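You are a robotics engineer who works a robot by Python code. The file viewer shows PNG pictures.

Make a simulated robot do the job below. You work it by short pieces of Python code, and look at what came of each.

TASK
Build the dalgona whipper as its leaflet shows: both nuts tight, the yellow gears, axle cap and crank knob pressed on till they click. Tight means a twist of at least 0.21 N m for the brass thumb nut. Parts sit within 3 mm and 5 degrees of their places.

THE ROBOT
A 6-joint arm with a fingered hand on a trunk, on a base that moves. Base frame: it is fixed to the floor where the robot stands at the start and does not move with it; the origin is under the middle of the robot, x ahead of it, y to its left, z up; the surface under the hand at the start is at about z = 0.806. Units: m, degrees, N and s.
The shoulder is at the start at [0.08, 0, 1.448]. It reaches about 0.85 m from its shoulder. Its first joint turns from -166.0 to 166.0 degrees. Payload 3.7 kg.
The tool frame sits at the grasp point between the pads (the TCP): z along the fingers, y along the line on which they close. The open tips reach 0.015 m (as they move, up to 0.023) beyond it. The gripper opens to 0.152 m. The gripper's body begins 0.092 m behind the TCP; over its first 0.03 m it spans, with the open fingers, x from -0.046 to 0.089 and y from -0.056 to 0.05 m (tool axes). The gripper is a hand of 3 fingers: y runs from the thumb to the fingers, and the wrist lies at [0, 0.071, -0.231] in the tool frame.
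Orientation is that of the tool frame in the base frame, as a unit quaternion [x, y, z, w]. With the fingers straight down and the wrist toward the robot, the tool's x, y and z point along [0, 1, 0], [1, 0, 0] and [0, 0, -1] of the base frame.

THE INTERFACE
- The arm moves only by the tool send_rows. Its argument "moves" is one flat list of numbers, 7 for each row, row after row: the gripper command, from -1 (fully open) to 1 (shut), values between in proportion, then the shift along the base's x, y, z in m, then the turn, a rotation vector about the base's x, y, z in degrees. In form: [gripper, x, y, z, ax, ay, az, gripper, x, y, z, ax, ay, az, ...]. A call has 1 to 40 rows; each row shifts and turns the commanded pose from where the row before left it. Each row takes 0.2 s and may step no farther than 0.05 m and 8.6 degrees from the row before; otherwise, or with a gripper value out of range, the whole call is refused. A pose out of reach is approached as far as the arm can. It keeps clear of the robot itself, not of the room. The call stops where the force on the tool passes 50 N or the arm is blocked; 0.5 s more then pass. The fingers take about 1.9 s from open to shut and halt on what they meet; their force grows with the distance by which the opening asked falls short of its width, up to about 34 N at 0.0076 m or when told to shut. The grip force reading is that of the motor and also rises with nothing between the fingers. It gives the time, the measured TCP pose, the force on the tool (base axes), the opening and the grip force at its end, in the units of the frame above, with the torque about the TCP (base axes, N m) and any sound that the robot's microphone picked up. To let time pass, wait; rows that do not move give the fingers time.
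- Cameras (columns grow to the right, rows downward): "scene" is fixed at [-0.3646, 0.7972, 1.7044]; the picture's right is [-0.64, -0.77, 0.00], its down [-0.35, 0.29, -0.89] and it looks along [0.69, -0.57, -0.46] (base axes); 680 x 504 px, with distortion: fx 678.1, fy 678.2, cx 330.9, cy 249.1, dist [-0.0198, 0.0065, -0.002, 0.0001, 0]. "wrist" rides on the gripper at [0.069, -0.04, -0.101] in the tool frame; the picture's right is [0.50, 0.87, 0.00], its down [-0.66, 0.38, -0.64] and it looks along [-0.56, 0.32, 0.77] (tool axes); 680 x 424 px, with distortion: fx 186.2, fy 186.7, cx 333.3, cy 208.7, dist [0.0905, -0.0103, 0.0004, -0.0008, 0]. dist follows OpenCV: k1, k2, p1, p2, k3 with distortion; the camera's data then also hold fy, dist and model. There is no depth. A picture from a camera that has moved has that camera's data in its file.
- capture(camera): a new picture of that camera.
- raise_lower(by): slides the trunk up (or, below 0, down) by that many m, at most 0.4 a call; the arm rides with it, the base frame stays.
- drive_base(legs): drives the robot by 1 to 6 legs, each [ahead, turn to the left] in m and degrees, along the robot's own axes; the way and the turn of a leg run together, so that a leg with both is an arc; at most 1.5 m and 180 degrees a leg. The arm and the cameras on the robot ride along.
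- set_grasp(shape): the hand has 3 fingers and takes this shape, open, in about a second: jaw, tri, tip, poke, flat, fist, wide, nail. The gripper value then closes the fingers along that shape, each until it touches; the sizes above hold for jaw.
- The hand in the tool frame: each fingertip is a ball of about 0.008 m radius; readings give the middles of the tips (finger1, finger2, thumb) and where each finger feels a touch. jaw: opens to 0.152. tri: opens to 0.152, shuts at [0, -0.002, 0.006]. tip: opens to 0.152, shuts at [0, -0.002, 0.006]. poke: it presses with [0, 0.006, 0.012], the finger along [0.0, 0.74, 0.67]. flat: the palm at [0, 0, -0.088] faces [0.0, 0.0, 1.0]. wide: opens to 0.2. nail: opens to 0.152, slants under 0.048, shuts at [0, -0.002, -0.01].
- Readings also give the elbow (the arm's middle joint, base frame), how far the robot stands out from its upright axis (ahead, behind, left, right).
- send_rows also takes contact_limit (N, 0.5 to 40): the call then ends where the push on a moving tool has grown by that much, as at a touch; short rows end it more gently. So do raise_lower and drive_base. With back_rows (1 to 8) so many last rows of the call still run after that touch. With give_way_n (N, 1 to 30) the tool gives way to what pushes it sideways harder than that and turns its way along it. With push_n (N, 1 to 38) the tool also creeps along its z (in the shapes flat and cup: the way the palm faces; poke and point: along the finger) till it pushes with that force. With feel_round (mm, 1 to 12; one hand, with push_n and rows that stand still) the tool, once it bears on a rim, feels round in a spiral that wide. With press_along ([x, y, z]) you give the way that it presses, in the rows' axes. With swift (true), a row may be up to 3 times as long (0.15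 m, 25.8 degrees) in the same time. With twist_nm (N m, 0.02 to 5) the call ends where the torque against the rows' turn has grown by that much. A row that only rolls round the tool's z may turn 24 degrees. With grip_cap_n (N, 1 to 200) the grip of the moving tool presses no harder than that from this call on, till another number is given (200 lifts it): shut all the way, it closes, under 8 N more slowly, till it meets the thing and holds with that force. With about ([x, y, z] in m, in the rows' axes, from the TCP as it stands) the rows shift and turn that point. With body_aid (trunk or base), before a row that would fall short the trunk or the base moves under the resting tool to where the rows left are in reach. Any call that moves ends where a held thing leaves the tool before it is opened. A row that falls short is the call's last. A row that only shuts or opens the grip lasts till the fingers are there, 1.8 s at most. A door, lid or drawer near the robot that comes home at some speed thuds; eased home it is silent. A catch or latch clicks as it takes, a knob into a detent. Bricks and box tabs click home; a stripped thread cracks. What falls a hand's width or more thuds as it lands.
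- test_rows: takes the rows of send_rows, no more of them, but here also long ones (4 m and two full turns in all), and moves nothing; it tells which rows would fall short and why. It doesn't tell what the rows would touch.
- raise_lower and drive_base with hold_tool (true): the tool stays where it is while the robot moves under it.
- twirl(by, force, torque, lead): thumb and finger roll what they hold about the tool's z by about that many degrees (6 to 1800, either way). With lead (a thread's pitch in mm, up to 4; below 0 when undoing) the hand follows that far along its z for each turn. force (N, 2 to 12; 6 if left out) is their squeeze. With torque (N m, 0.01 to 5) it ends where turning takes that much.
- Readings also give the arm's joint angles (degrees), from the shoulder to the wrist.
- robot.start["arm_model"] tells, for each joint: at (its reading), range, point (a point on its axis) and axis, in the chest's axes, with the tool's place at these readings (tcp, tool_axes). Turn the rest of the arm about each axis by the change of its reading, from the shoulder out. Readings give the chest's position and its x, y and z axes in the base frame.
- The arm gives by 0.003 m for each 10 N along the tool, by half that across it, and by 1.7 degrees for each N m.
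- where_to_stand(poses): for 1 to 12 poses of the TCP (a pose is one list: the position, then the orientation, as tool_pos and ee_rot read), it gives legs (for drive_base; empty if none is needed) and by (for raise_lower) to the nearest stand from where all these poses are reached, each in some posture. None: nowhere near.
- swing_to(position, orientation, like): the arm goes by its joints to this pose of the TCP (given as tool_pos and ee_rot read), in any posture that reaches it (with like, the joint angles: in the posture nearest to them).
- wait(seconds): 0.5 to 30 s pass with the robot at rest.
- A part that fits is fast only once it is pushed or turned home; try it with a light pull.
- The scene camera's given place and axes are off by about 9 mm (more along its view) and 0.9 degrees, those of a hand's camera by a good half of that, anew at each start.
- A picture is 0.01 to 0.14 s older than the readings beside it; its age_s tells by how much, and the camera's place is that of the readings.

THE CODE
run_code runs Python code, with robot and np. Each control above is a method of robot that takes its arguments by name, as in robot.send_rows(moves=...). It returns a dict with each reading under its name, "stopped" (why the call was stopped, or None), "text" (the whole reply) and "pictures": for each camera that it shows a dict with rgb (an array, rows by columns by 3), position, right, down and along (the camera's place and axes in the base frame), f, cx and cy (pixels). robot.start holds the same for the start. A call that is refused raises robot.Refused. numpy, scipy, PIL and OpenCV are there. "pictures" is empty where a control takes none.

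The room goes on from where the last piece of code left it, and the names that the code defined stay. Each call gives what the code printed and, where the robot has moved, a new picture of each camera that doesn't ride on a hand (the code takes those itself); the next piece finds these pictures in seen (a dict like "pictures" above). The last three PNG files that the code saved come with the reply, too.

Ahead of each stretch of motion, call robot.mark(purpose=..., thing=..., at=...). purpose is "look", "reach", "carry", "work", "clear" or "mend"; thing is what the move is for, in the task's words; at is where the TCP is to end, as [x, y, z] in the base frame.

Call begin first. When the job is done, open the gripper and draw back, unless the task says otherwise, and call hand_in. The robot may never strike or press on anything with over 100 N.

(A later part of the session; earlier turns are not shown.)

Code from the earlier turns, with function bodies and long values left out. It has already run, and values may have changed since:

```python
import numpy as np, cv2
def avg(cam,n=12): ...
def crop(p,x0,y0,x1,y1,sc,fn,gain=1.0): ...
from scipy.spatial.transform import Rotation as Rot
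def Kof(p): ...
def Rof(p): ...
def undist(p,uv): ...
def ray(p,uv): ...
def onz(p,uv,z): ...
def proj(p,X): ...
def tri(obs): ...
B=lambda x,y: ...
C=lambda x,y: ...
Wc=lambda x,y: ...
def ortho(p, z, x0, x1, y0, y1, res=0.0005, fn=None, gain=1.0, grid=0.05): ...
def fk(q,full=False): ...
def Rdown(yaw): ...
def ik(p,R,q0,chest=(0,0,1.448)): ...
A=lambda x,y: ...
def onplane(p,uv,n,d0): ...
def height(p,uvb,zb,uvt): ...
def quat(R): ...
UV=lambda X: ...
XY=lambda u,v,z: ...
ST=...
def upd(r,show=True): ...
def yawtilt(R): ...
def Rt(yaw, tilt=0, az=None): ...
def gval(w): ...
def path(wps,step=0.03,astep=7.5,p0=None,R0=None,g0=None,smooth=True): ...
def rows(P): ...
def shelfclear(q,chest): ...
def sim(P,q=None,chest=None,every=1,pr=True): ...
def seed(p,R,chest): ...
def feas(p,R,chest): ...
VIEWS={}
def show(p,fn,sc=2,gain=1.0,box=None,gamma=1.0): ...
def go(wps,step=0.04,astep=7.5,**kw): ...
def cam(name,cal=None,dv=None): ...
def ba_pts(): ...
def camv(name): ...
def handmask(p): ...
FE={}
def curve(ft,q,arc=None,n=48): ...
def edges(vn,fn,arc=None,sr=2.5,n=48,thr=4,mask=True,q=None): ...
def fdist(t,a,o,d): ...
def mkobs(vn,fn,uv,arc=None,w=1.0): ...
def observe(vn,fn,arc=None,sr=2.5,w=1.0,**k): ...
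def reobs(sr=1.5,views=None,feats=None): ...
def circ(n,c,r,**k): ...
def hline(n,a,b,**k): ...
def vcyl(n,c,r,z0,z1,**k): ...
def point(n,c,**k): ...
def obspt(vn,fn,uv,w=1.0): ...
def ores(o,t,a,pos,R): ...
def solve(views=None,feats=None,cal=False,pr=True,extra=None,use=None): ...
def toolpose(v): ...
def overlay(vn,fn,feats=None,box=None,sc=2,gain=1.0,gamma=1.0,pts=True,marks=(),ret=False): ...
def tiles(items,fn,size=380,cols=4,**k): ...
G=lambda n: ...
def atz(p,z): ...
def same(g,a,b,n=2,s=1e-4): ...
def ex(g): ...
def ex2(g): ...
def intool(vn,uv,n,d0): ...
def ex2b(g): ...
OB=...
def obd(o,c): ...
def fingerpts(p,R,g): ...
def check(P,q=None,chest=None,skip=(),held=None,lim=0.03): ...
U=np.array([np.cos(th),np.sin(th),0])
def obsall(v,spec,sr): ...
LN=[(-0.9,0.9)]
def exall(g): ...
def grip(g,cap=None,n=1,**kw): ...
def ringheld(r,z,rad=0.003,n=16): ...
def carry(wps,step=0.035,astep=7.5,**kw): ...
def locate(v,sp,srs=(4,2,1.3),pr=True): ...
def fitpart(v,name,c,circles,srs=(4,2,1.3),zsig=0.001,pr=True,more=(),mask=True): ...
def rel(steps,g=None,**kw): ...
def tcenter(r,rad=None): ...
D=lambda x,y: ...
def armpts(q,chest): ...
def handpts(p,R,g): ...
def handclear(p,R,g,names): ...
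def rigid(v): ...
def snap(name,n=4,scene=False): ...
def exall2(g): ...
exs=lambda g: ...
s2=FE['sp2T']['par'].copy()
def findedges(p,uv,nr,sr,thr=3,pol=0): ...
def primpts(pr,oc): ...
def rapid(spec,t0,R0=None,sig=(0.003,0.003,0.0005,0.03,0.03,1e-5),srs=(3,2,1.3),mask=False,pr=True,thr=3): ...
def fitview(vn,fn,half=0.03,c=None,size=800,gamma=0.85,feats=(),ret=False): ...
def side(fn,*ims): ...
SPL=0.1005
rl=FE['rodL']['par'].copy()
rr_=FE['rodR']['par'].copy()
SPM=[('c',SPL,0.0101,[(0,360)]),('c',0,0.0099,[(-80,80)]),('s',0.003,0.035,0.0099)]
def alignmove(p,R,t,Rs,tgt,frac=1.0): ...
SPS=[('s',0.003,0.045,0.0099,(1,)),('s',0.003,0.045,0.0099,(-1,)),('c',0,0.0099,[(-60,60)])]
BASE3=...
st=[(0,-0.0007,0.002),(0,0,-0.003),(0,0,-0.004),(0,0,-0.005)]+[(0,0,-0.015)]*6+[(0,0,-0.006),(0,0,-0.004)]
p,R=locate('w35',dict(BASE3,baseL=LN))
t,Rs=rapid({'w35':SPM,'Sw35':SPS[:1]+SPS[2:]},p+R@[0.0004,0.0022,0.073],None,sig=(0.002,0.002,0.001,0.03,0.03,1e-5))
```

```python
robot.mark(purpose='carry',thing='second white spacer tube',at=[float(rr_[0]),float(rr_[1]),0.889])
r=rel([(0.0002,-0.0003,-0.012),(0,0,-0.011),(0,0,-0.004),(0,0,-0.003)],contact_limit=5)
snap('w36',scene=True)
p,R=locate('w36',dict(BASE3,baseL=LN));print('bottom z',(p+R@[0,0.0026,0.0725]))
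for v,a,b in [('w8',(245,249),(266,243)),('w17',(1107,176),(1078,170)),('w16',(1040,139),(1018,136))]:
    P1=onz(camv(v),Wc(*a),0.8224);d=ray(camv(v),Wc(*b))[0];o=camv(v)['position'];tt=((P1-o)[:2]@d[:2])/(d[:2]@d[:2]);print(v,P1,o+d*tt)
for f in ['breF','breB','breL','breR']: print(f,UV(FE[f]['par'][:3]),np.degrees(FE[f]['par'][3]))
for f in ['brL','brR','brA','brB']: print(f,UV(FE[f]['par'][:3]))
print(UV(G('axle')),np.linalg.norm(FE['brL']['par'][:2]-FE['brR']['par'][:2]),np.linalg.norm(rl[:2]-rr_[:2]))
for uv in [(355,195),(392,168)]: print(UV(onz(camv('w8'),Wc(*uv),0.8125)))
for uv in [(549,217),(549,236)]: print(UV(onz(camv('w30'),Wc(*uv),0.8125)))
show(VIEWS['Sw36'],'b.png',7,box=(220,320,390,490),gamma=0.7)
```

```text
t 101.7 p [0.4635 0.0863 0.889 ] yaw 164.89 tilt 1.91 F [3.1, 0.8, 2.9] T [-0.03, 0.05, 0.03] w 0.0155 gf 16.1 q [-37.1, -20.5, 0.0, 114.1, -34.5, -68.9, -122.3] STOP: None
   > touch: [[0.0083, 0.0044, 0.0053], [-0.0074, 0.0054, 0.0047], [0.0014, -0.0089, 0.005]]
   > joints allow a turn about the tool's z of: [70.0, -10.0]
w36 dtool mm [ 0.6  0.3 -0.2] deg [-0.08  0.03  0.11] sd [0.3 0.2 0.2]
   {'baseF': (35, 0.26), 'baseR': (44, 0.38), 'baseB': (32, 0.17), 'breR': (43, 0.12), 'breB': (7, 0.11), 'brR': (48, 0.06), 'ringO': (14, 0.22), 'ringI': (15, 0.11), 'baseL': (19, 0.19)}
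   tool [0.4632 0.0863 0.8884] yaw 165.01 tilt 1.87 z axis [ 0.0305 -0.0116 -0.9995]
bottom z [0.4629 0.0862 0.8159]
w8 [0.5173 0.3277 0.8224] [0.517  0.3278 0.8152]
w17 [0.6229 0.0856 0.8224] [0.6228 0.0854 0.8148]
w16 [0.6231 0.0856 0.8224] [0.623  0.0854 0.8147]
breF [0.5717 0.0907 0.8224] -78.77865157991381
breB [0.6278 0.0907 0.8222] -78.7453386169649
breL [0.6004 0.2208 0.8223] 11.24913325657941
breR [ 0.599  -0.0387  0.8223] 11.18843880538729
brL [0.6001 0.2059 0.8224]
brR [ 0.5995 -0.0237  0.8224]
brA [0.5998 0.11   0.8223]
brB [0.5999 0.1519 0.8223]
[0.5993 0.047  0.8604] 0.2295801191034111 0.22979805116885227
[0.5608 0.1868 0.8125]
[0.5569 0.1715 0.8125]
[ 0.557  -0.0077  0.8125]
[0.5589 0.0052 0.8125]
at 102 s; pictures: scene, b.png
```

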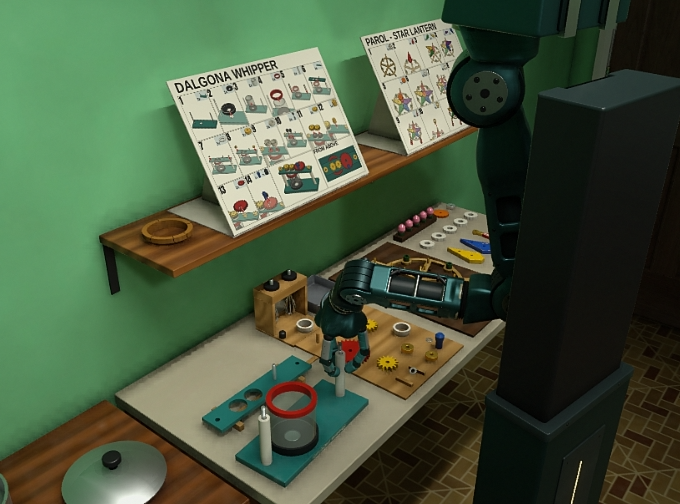

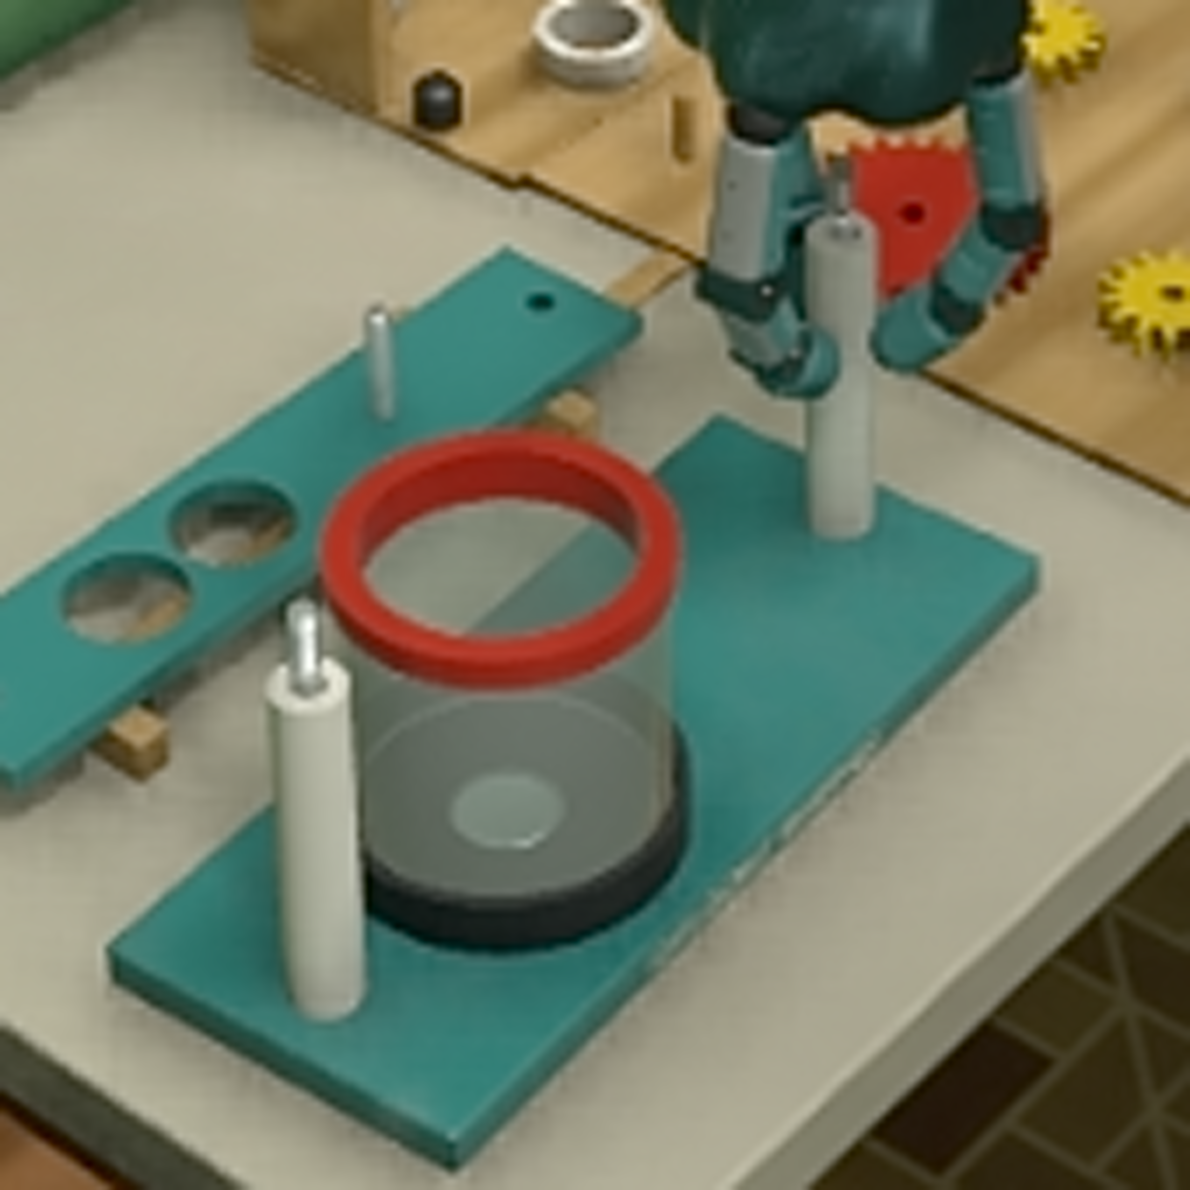

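```python
OB['spR']=('c',rr_[0],rr_[1],0.01,0.9165)
OB['bridge']=('b',0.5717,0.6278,-0.039,0.221,0.8224);OB['blkL']=('b',0.555,0.645,0.171,0.187,0.8147);OB['blkR']=('b',0.555,0.645,-0.008,0.006,0.8147)
OB['base']=('b',0.40,0.527,-0.035,0.245,0.816)
pb=XY(0.5997-0.011,0.077,0.8246);print(pb)
g_=gval(0.04);g2=gval(0.11)
p0=p.copy()
WP=[([p0[0],p0[1],0.962],Rt(165),g_,0.03),([0.50,0.115,0.965],Rt(175),gval(0.06)),([0.548,0.168,0.91],Rt(188),g2),(pb+[0,0,0.022],Rt(191.25),g2)]
check(path(WP+[(pb,None,None)],step=0.012,astep=4,p0=p0,g0=g_));
```

```text
[0.562  0.1914 0.8246]
rows 23 joint margin (np.float64(17.6), 3, 'j4') end q [ -36.    2.   79.  -22.  -46. -146.]
   {'bridge/finger': (0.0064, 23), 'rodR/finger': (0.0075, 6), 'table/finger': (0.0086, 23), 'blkR/finger': (0.0088, 23), 'spR/finger': (0.0095, 0), 'rodR/arm': (0.0174, 0), 'base/finger': (0.0222, 23)}
at 102 s; pictures: none, as the robot has not moved
```

```python
WP[0]=([p0[0],p0[1],0.966],Rt(165),g_,0.026)
robot.mark(purpose='clear',thing='second white spacer tube',at=[float(p0[0]),float(p0[1]),0.966])
r=grip(g_)
robot.mark(purpose='reach',thing='teal bridge',at=[float(x) for x in pb])
r=go(WP,step=0.035)
snap('w37',scene=True)
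p,R=locate('w37',{'breF':LN,'breB':LN,'breL':LN,'breR':LN,'brR':None,'brL':None,'brA':None,'brB':None,'baseB':LN,'baseR':LN,'ringO':[(100,260)]})
print(pb-p)
overlay('w37','a.png',gamma=0.8)
```

```text
t 103.4 p [0.4634 0.0861 0.8888] yaw 164.89 tilt 1.65 F [0.2, -0.3, 0.2] T [0.03, 0.02, 0.04] w 0.039 gf 0.2 q [-36.9, -20.4, 0.0, 114.1, -34.3, -69.0, -122.6] STOP: None
   > mean force: [0.63, 0.27, 0.63]
   > joints allow a turn about the tool's z of: [70.0, -10.0]
   tips [[0.0246, 0.0142, 0.0063], [-0.0233, 0.0137, 0.0057], [0.0002, -0.0281, 0.0046]]
t 105.9 p [0.5623 0.1925 0.8439] yaw 191.36 tilt 0.83 F [0.0, 0.0, -0.2] T [0.0, 0.02, -0.01] w 0.107 gf 0.1 q [-35.7, 2.0, 0.0, 84.5, -19.6, -51.5, -148.2] STOP: None
   > joints allow a turn about the tool's z of: [330.0, -10.0]
w37 dtool mm [-0.5  0.   0.2] deg [ 0.05  0.02 -0.06] sd [0.2 0.2 0.2]
   {'breF': (44, 0.17), 'breB': (39, 0.15), 'breL': (44, 0.08), 'brL': (48, 0.24), 'brA': (48, 0.08), 'brB': (48, 0.14), 'baseB': (27, 0.17), 'baseR': (44, 0.06)}
   tool [0.5626 0.1928 0.8444] yaw 191.29 tilt 0.74 z axis [-0.0124 -0.0036 -0.9999]
[-0.0005 -0.0015 -0.0198]
at 106 s; pictures: scene, a.png
```

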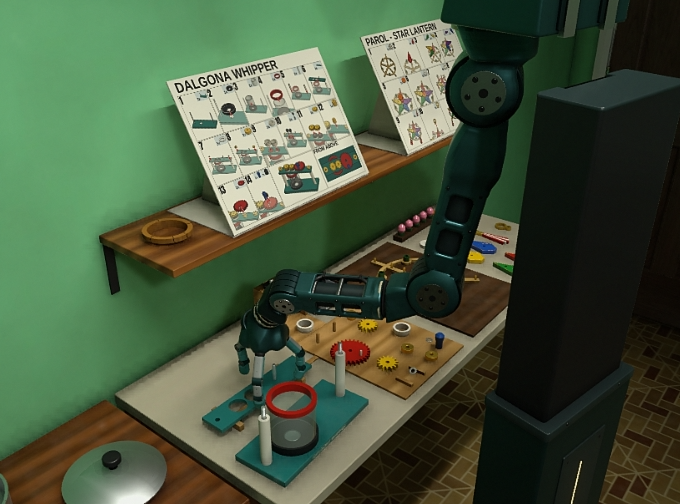

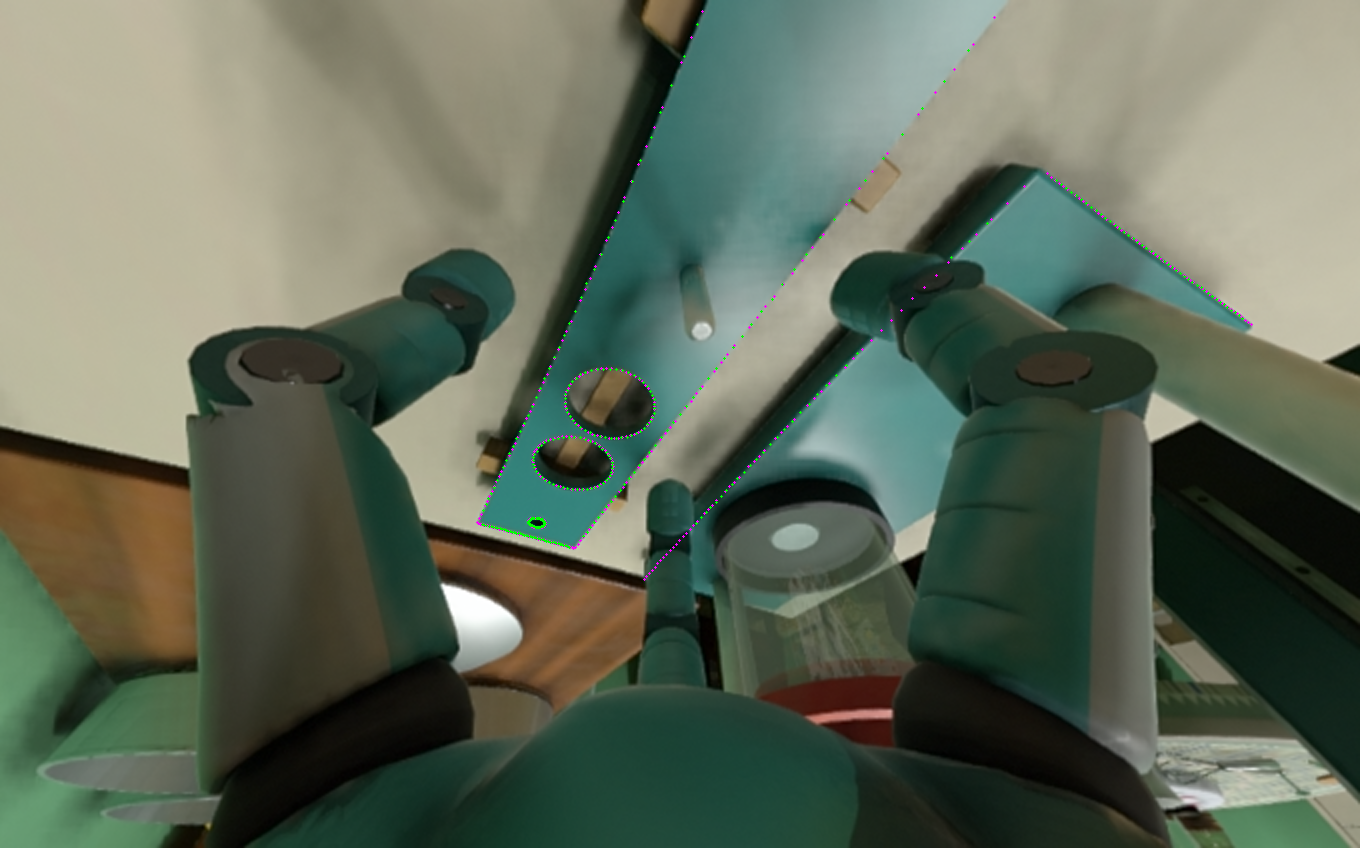

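```python
def relto(pg,Rg,n=1,g=None):
    d=(np.array(pg)-ST['p'])/n; rv=np.degrees(Rot.from_matrix(Rg@ST['R'].T).as_rotvec())/n
    return [list(d)+list(rv)+([g] if g is not None else [])]*n
r=rel(relto(pb+[0,0,0.0003],Rt(191.25),2,gval(0.104)))
r=grip(1,18)
snap('w38',scene=True)
p,R=locate('w38',{'baseB':LN,'baseR':LN,'ringO':[(100,260)]})
# bridge frame: origin midway between the end holes on the top face, y toward the left hole
bL,bR=FE['brL']['par'][:3],FE['brR']['par'][:3];b0=(bL+bR)/2;ya=(bL-bR)/np.linalg.norm(bL-bR);ya[2]=0;Rb0=np.c_[np.cross(ya,[0,0,1]),ya,[0,0,1]]
inb=lambda X_:Rb0.T@(np.array(X_)-b0)
HA,HB,AX=inb(FE['brA']['par'][:3]),inb(FE['brB']['par'][:3]),inb(G('axle'));print(HA,HB,AX,inb(bL),inb(FE['breF']['par'][:3]),inb(FE['breB']['par'][:3]),inb(FE['breL']['par'][:3]))
hw=0.02805
BRM=[('c',HA*[1,1,0],0.0187,None),('c',HB*[1,1,0],0.0188,None),('c',[0,0.1148,0],0.0046,None),('l',[hw,-0.1,0],[hw,0.0,0]),('l',[hw,0.0,0],[hw,0.125,0]),('l',[-hw,-0.1,0],[-hw,0,0]),('l',[-hw,0,0],[-hw,0.125,0]),('l',[-0.025,0.1297,0],[0.025,0.1297,0])]
tb,Rb=rapid({'w38':BRM},b0,Rb0,sig=(0.003,0.003,0.0005,0.005,0.005,0.03),mask=True)
print('in tool',R.T@(tb-p),np.degrees(Rot.from_matrix(R.T@Rb).as_rotvec()))
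fitview('w38','a.png',0.2,size=1000)
```

```text
t 106.8 p [0.561  0.1914 0.827 ] yaw 191.36 tilt 0.47 F [-0.8, 0.2, 0.2] T [-0.02, 0.02, 0.03] w 0.1015 gf 0.0 q [-35.7, 1.7, 0.0, 80.5, -21.6, -46.3, -145.5] STOP: None
   > joints allow a turn about the tool's z of: [330.0, -10.0]
t 108.5 p [0.5605 0.191  0.827 ] yaw 191.12 tilt 0.47 F [-0.6, -0.6, 0.6] T [-0.03, -0.02, -0.03] w 0.0754 gf 0.1 q [-35.7, 1.7, 0.0, 80.5, -21.6, -46.4, -145.5] STOP: None
   > mean force: [-0.29, -0.08, -0.01]
   > touch: [[0.037, 0.0149, 0.0072], -, [0.0003, -0.041, 0.006]]
   > joints allow a turn about the tool's z of: [330.0, -10.0]
   tips [[0.0376, 0.0229, 0.0073], [-0.0401, 0.0231, 0.0066], [0.0001, -0.048, 0.0055]]
w38 dtool mm [ 0.2  0.1 -0.2] deg [-0.05 -0.    0.03] sd [0.5 0.4 0.5]
   {'baseB': (24, 0.1), 'baseR': (44, 0.08)}
   tool [0.5608 0.1908 0.8268] yaw 191.23 tilt 0.47 z axis [ 0.007   0.0041 -1.    ]
[-0.      0.0189 -0.    ] [-0.      0.0607 -0.0001] [-0.0004 -0.0441  0.038 ] [ 0.      0.1148 -0.    ] [-0.0281 -0.0005  0.    ] [ 0.028  -0.0004 -0.0002] [ 0.0003  0.1297 -0.    ]
fit [0.5704 0.2082 0.8224] axis [-0.0007  0.0026  1.    ] yaw 11.23 sd [0.05 0.17 0.12 0.89 3.43 0.46] [('w38', 'c', 48, 0.1), ('w38', 'c', 48, 0.17), ('w38', 'c', 48, 0.21), ('w38', 'l', 15, 0.06), ('w38', 'l', 24, 0.08), ('w38', 'l', 19, 0.07), ('w38', 'l', 19, 0.07), ('w38', 'l', 24, 0.08)]
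in tool [-0.0151 -0.0127  0.0045] [ 126.9144 -126.9045    0.1283]
at 108 s; pictures: scene, a.png
```

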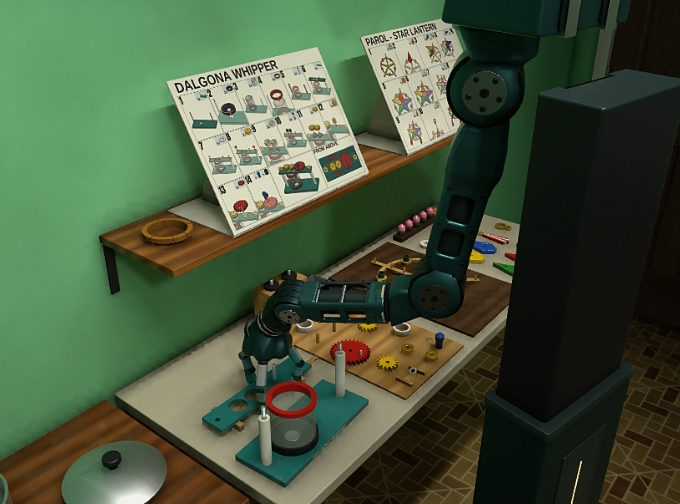

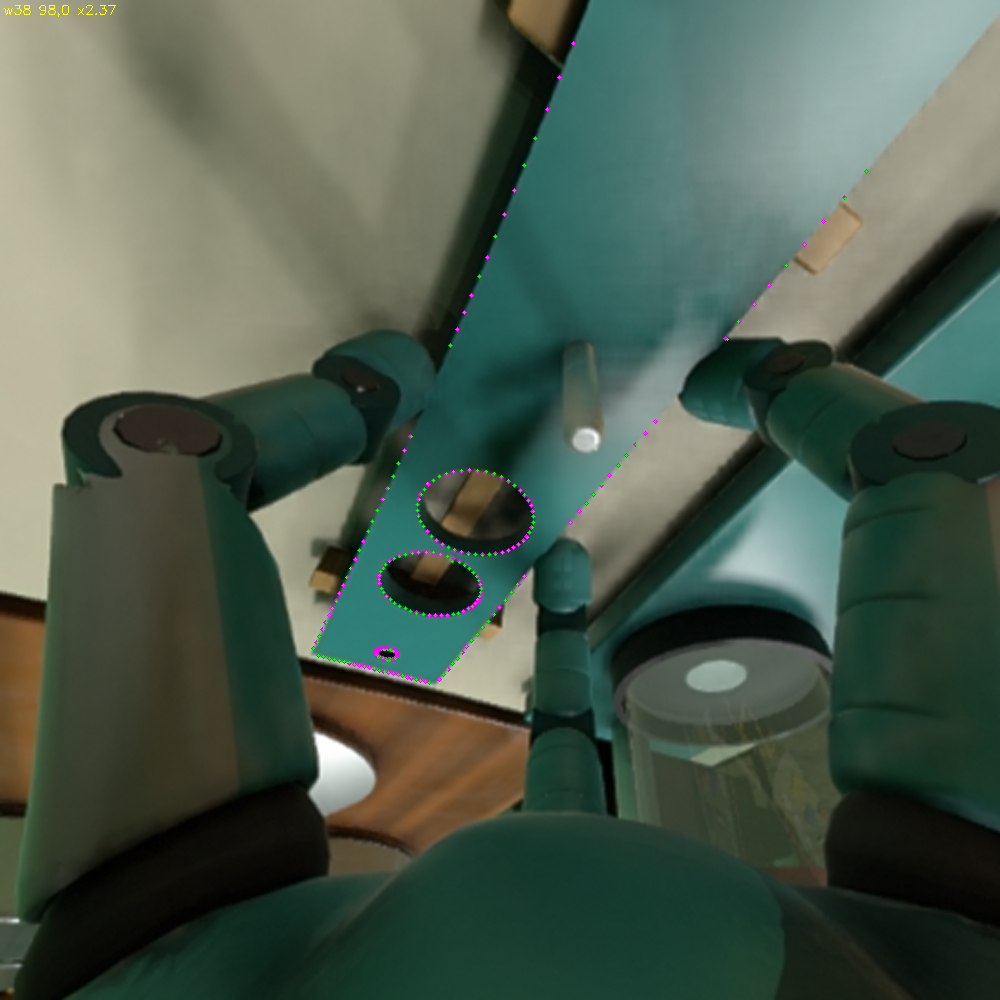

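```python
r=rel([(0,0,-0.0012),(0,0,0),(0,0,0),(0,0,0)],g=1);print(r['fingertips'])
snap('w39',scene=True)
p,R=locate('w39',{'baseB':LN,'baseR':LN,'ringO':[(100,260)]})
tb,Rb=rapid({'w39':BRM},b0,Rb0,sig=(0.003,0.003,0.0005,0.005,0.005,0.03),mask=True)
print('in tool',R.T@(tb-p),np.degrees(Rot.from_matrix(R.T@Rb).as_rotvec()))
```

```text
t 109.8 p [0.5614 0.1909 0.8251] yaw 191.20 tilt 0.83 F [0.3, -0.5, 2.5] T [0.06, -0.13, -0.03] w 0.0696 gf 18.4 q [-35.7, 1.8, 0.0, 80.0, -22.0, -45.7, -145.0] STOP: None
   > mean force: [0.17, -0.52, 1.63]
   > touch: [[0.0294, 0.0111, 0.0049], [-0.029, 0.0107, 0.0035], [-0.0003, -0.0449, 0.0065]]
   > joints allow a turn about the tool's z of: [330.0, -10.0]
[[0.0284, 0.0171, 0.0052], [-0.0285, 0.0162, 0.0045], [0.0, -0.0496, 0.0056]]
w39 dtool mm [-0.1  0.3 -0.1] deg [-0.04  0.    0.  ] sd [0.5 0.4 0.5]
   {'baseB': (22, 0.13), 'baseR': (44, 0.06)}
   tool [0.5619 0.1911 0.825 ] yaw 191.22 tilt 0.84 z axis [ 0.0132  0.0063 -0.9999]
fit [0.5695 0.2071 0.8228] axis [ 0.0027 -0.0123  0.9999] yaw 11.54 sd [0.2  0.29 0.32 1.84 3.63 1.41] [('w39', 'c', 16, 0.64), ('w39', 'c', 23, 0.89), ('w39', 'c', 15, 0.56), ('w39', 'l', 8, 0.5), ('w39', 'l', 8, 0.53), ('w39', 'l', 24, 0.09)]
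in tool [-0.0142 -0.0105  0.0023] [ 126.766  -127.4777    1.4902]
at 110 s; pictures: scene
```

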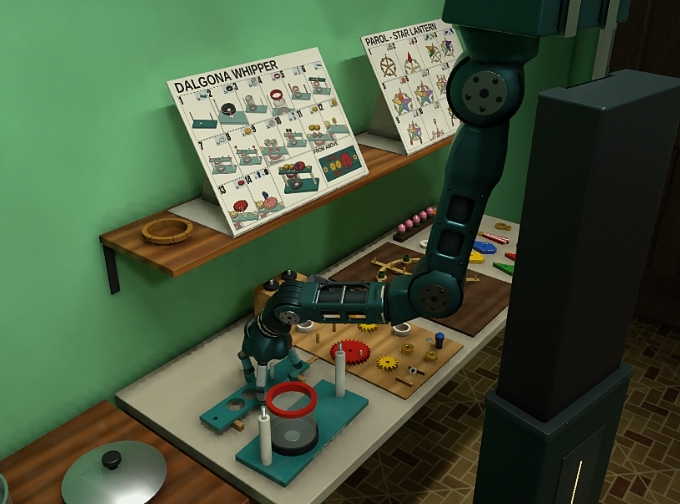

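```python
tb,Rb=rapid({'w39':BRM},b0+0.0045*U,Rb0,sig=(0.003,0.003,0.0005,0.02,0.02,0.03),mask=True,srs=(5,3,2,1.3))
print('in tool',R.T@(tb-p),np.degrees(Rot.from_matrix(R.T@Rb).as_rotvec()))
fitview('w39','a.png',0.2,size=1000)
```

```text
fit [0.5753 0.2093 0.8226] axis [-0.0022 -0.0034  1.    ] yaw 10.83 sd [0.05 0.19 0.15 1.29 6.22 0.49] [('w39', 'c', 48, 0.12), ('w39', 'c', 48, 0.24), ('w39', 'c', 48, 0.36), ('w39', 'l', 15, 0.08), ('w39', 'l', 24, 0.1), ('w39', 'l', 18, 0.07), ('w39', 'l', 18, 0.19), ('w39', 'l', 24, 1.03)]
in tool [-0.0152 -0.0167  0.0027] [ 127.3622 -126.499     0.6747]
at 110 s; pictures: a.png
```

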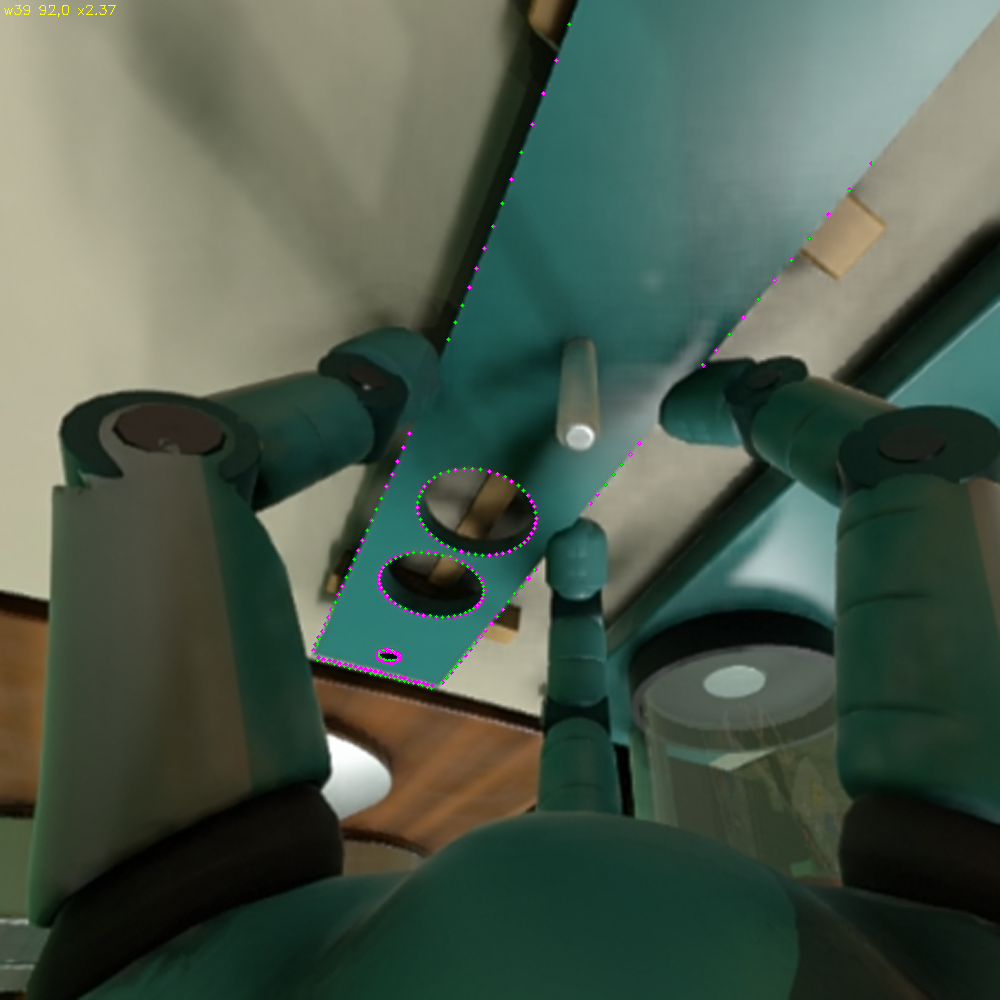

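```python
def holdpose(p,R,t,Ro): return R.T@(t-p),R.T@Ro
def toolfor(h,t,Ro): Rg=Ro@h[1].T; return np.array(t)-Rg@h[0],Rg
Rz=lambda a:Rot.from_euler('z',a,degrees=True).as_matrix()
hb=holdpose(p,R,tb,Rb)
mid=(rl[:2]+rr_[:2])/2; ayaw=np.degrees(np.arctan2(*(rl[:2]-rr_[:2])[::-1]))-90;print(mid,ayaw)
pg,Rg=toolfor(hb,[mid[0],mid[1],0.959],Rz(ayaw));print(pg,yawtilt(Rg))
OB.pop('bridge');OB.pop('axle')
HELD=[(hb[0]+hb[1]@np.array([x,y,-0.004]),0.004) for x in (-0.024,0,0.024) for y in np.linspace(-0.126,0.126,23)]
WP=[(p+[0,0,0.02],None,gval(0.07),0.01),(p+[-0.012,-0.002,0.085],None,None),(p+[-0.04,-0.003,0.135],Rg,None),(pg+[0.04,0.002,0.008],Rg,None),(pg,Rg,None,0.02)]
check(path(WP,step=0.015,g0=gval(0.07)),held=HELD,skip=['blkL','blkR']);
```

```text
[0.4333 0.1969] 14.999769457609773
[0.4213 0.1777 0.9615] (np.float64(195.38941620709232), np.float64(0.6528942982321916))
rows 19 joint margin (np.float64(15.1), 11, 'j7') end q [ -57.  -17.  128.  -26.  -79. -141.]
   {'rodL/held': (0.008, 19), 'rodR/held': (0.008, 19), 'table/finger': (0.0085, 0), 'table/held': (0.0126, 0)}
at 110 s; pictures: none, as the robot has not moved
```

```python
robot.mark(purpose='carry',thing='teal bridge',at=[float(pg[0]),float(pg[1]),0.927])
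r=carry(WP,step=0.035)
snap('w40',scene=True)
show(VIEWS['w40'],'a.png',gamma=0.8);show(VIEWS['Sw40'],'b.png',7,box=(220,310,390,490),gamma=0.7)
```

```text
t 112.5 p [0.4201 0.1743 0.9592] yaw 195.11 tilt 0.49 F [-0.2, 0.2, -2.4] T [-0.01, 0.05, 0.0] w 0.0702 gf 18.1 q [-56.6, -17.7, 0.0, 128.1, -26.1, -79.1, -140.7] STOP: None
   > touch: [[0.028, 0.0111, 0.0039], [-0.029, 0.0112, 0.0032], [0.0005, -0.0454, 0.0059]]
   > joints allow a turn about the tool's z of: [50.0, -20.0]
at 112 s; pictures: scene, a.png, b.png
```

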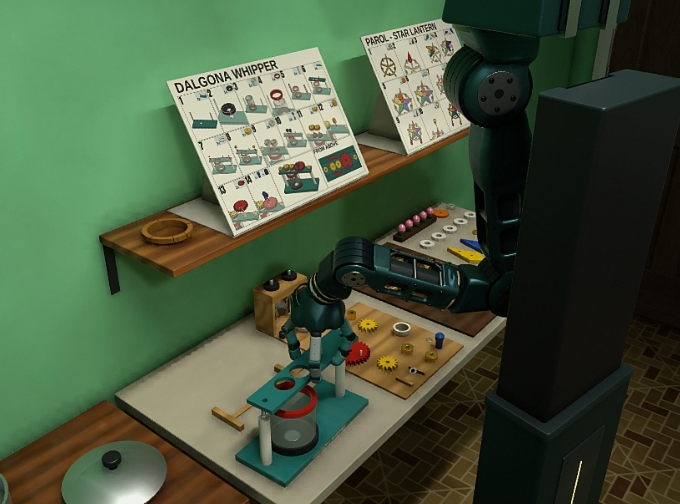

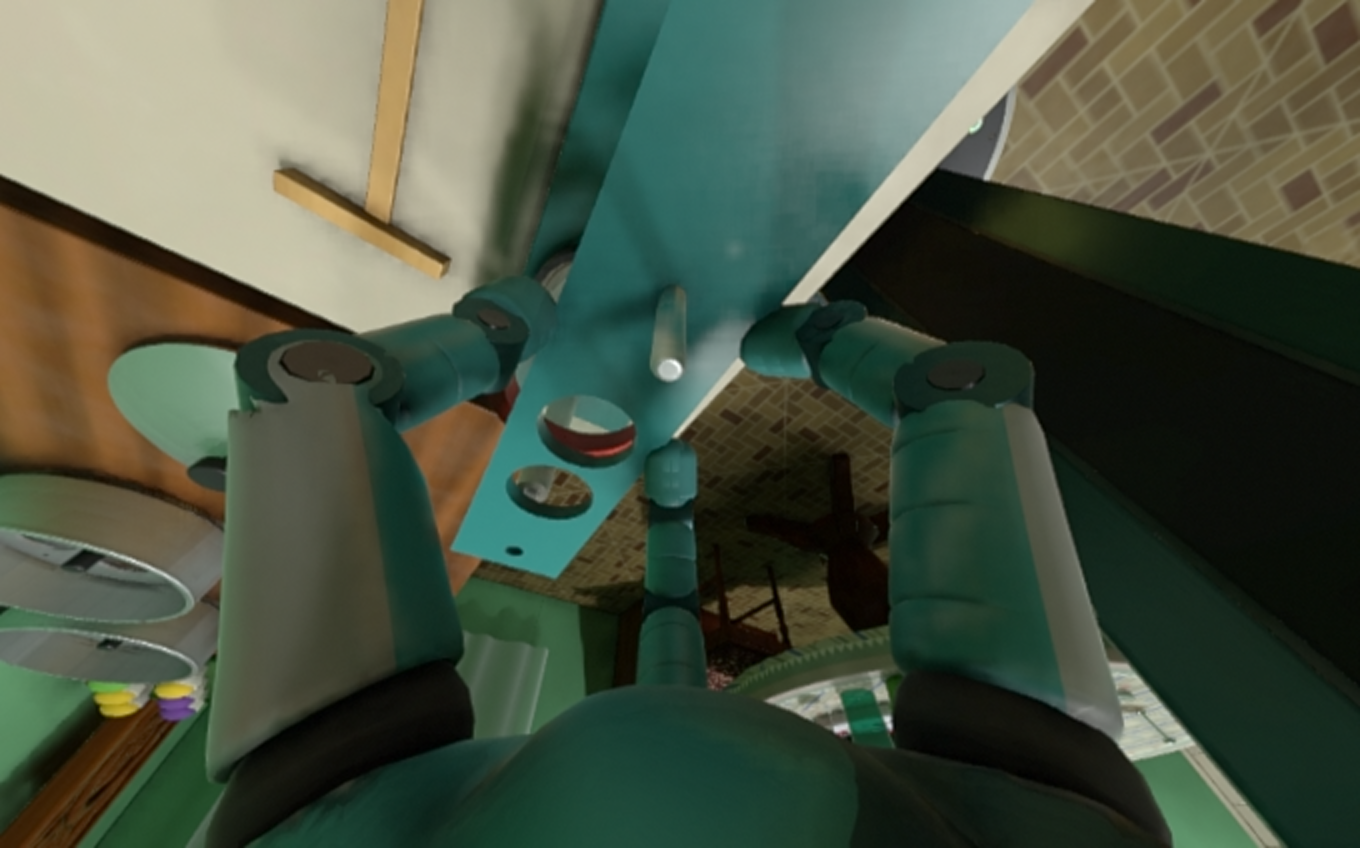

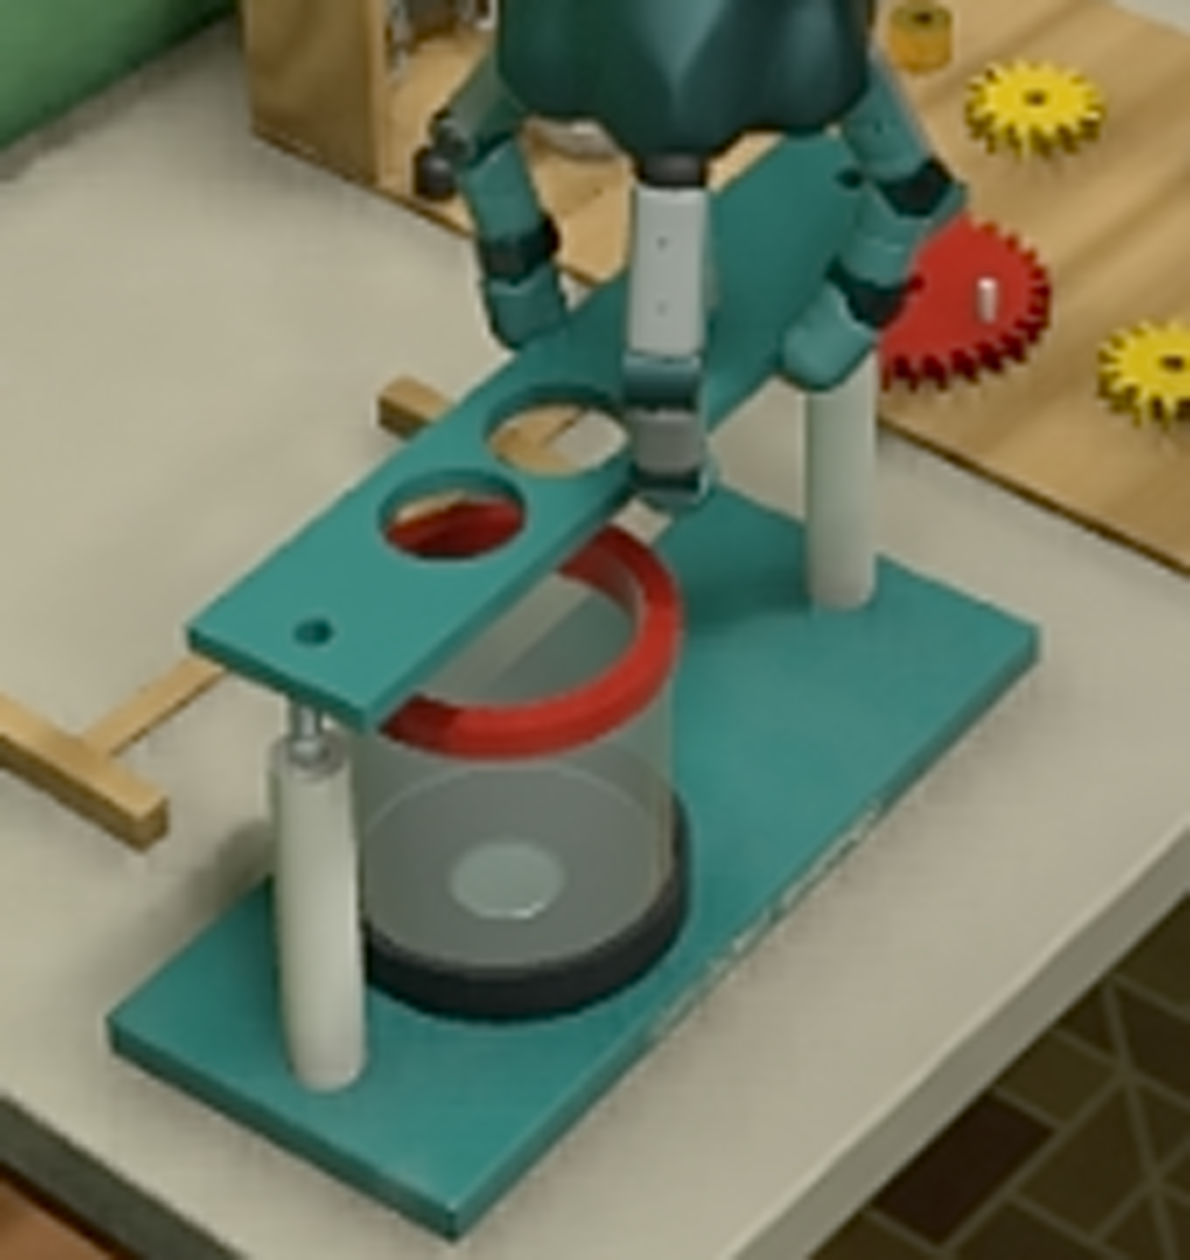

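```python
ns=['w%d'%i for i in range(21,41)]
Dd=np.array([np.r_[VIEWS[v]['raw'][0]-fk(VIEWS[v]['q'])[0],VIEWS[v]['raw'][1]-fk(VIEWS[v]['q'])[0],toolpose(v)[0]-fk(VIEWS[v]['q'])[0]] for v in ns])*1000
print(Dd.mean(0).round(1),Dd.std(0).round(2))
tFL=G('tabFL');print(UV(tFL))
hline('tabF',XY(0.3465,0.27,0.8012),XY(0.3465,-0.15,0.8012));hline('tabL',XY(0.35,0.2695,0.8012),XY(0.80,0.2695,0.8012))
q=camv('w40')
for uv in [(273,176),(278,191),(441,279),(450,262),(291,168),(388,0),(366,205),(423,0),(390,222)]: print(uv,UV(onz(q,Wc(*uv),0.8147)),UV(onz(q,Wc(*uv),0.805)))
overlay('w40','a.png',['tabF','tabL','baseB','ringO','rodL'],gamma=0.8);overlay('w20','b.png',['tabF','tabL'],gamma=0.8)
```

```text
[ 166.4   -0.2 1466.8  166.7    0.2 1466.7  166.8    0.1 1466.8] [0.7  0.59 0.57 0.79 0.61 0.6  0.37 0.4  0.39]
[0.3461 0.2685 0.801 ]
(273, 176) [0.6388 0.1775 0.8147] [0.6447 0.1834 0.805 ]
(278, 191) [0.6368 0.1842 0.8147] [0.6426 0.1904 0.805 ]
(441, 279) [0.5583 0.1836 0.8147] [0.561  0.1898 0.805 ]
(450, 262) [0.5563 0.1695 0.8147] [0.5589 0.1751 0.805 ]
(291, 168) [0.6317 0.1679 0.8147] [0.6373 0.1734 0.805 ]
(388, 0) [0.6002 0.074  0.8147] [0.6045 0.0758 0.805 ]
(366, 205) [0.5999 0.1644 0.8147] [0.6043 0.1699 0.805 ]
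(423, 0) [0.5885 0.0653 0.8147] [0.5924 0.0668 0.805 ]
(390, 222) [0.5884 0.1662 0.8147] [0.5923 0.1717 0.805 ]
at 112 s; pictures: a.png, b.png
```

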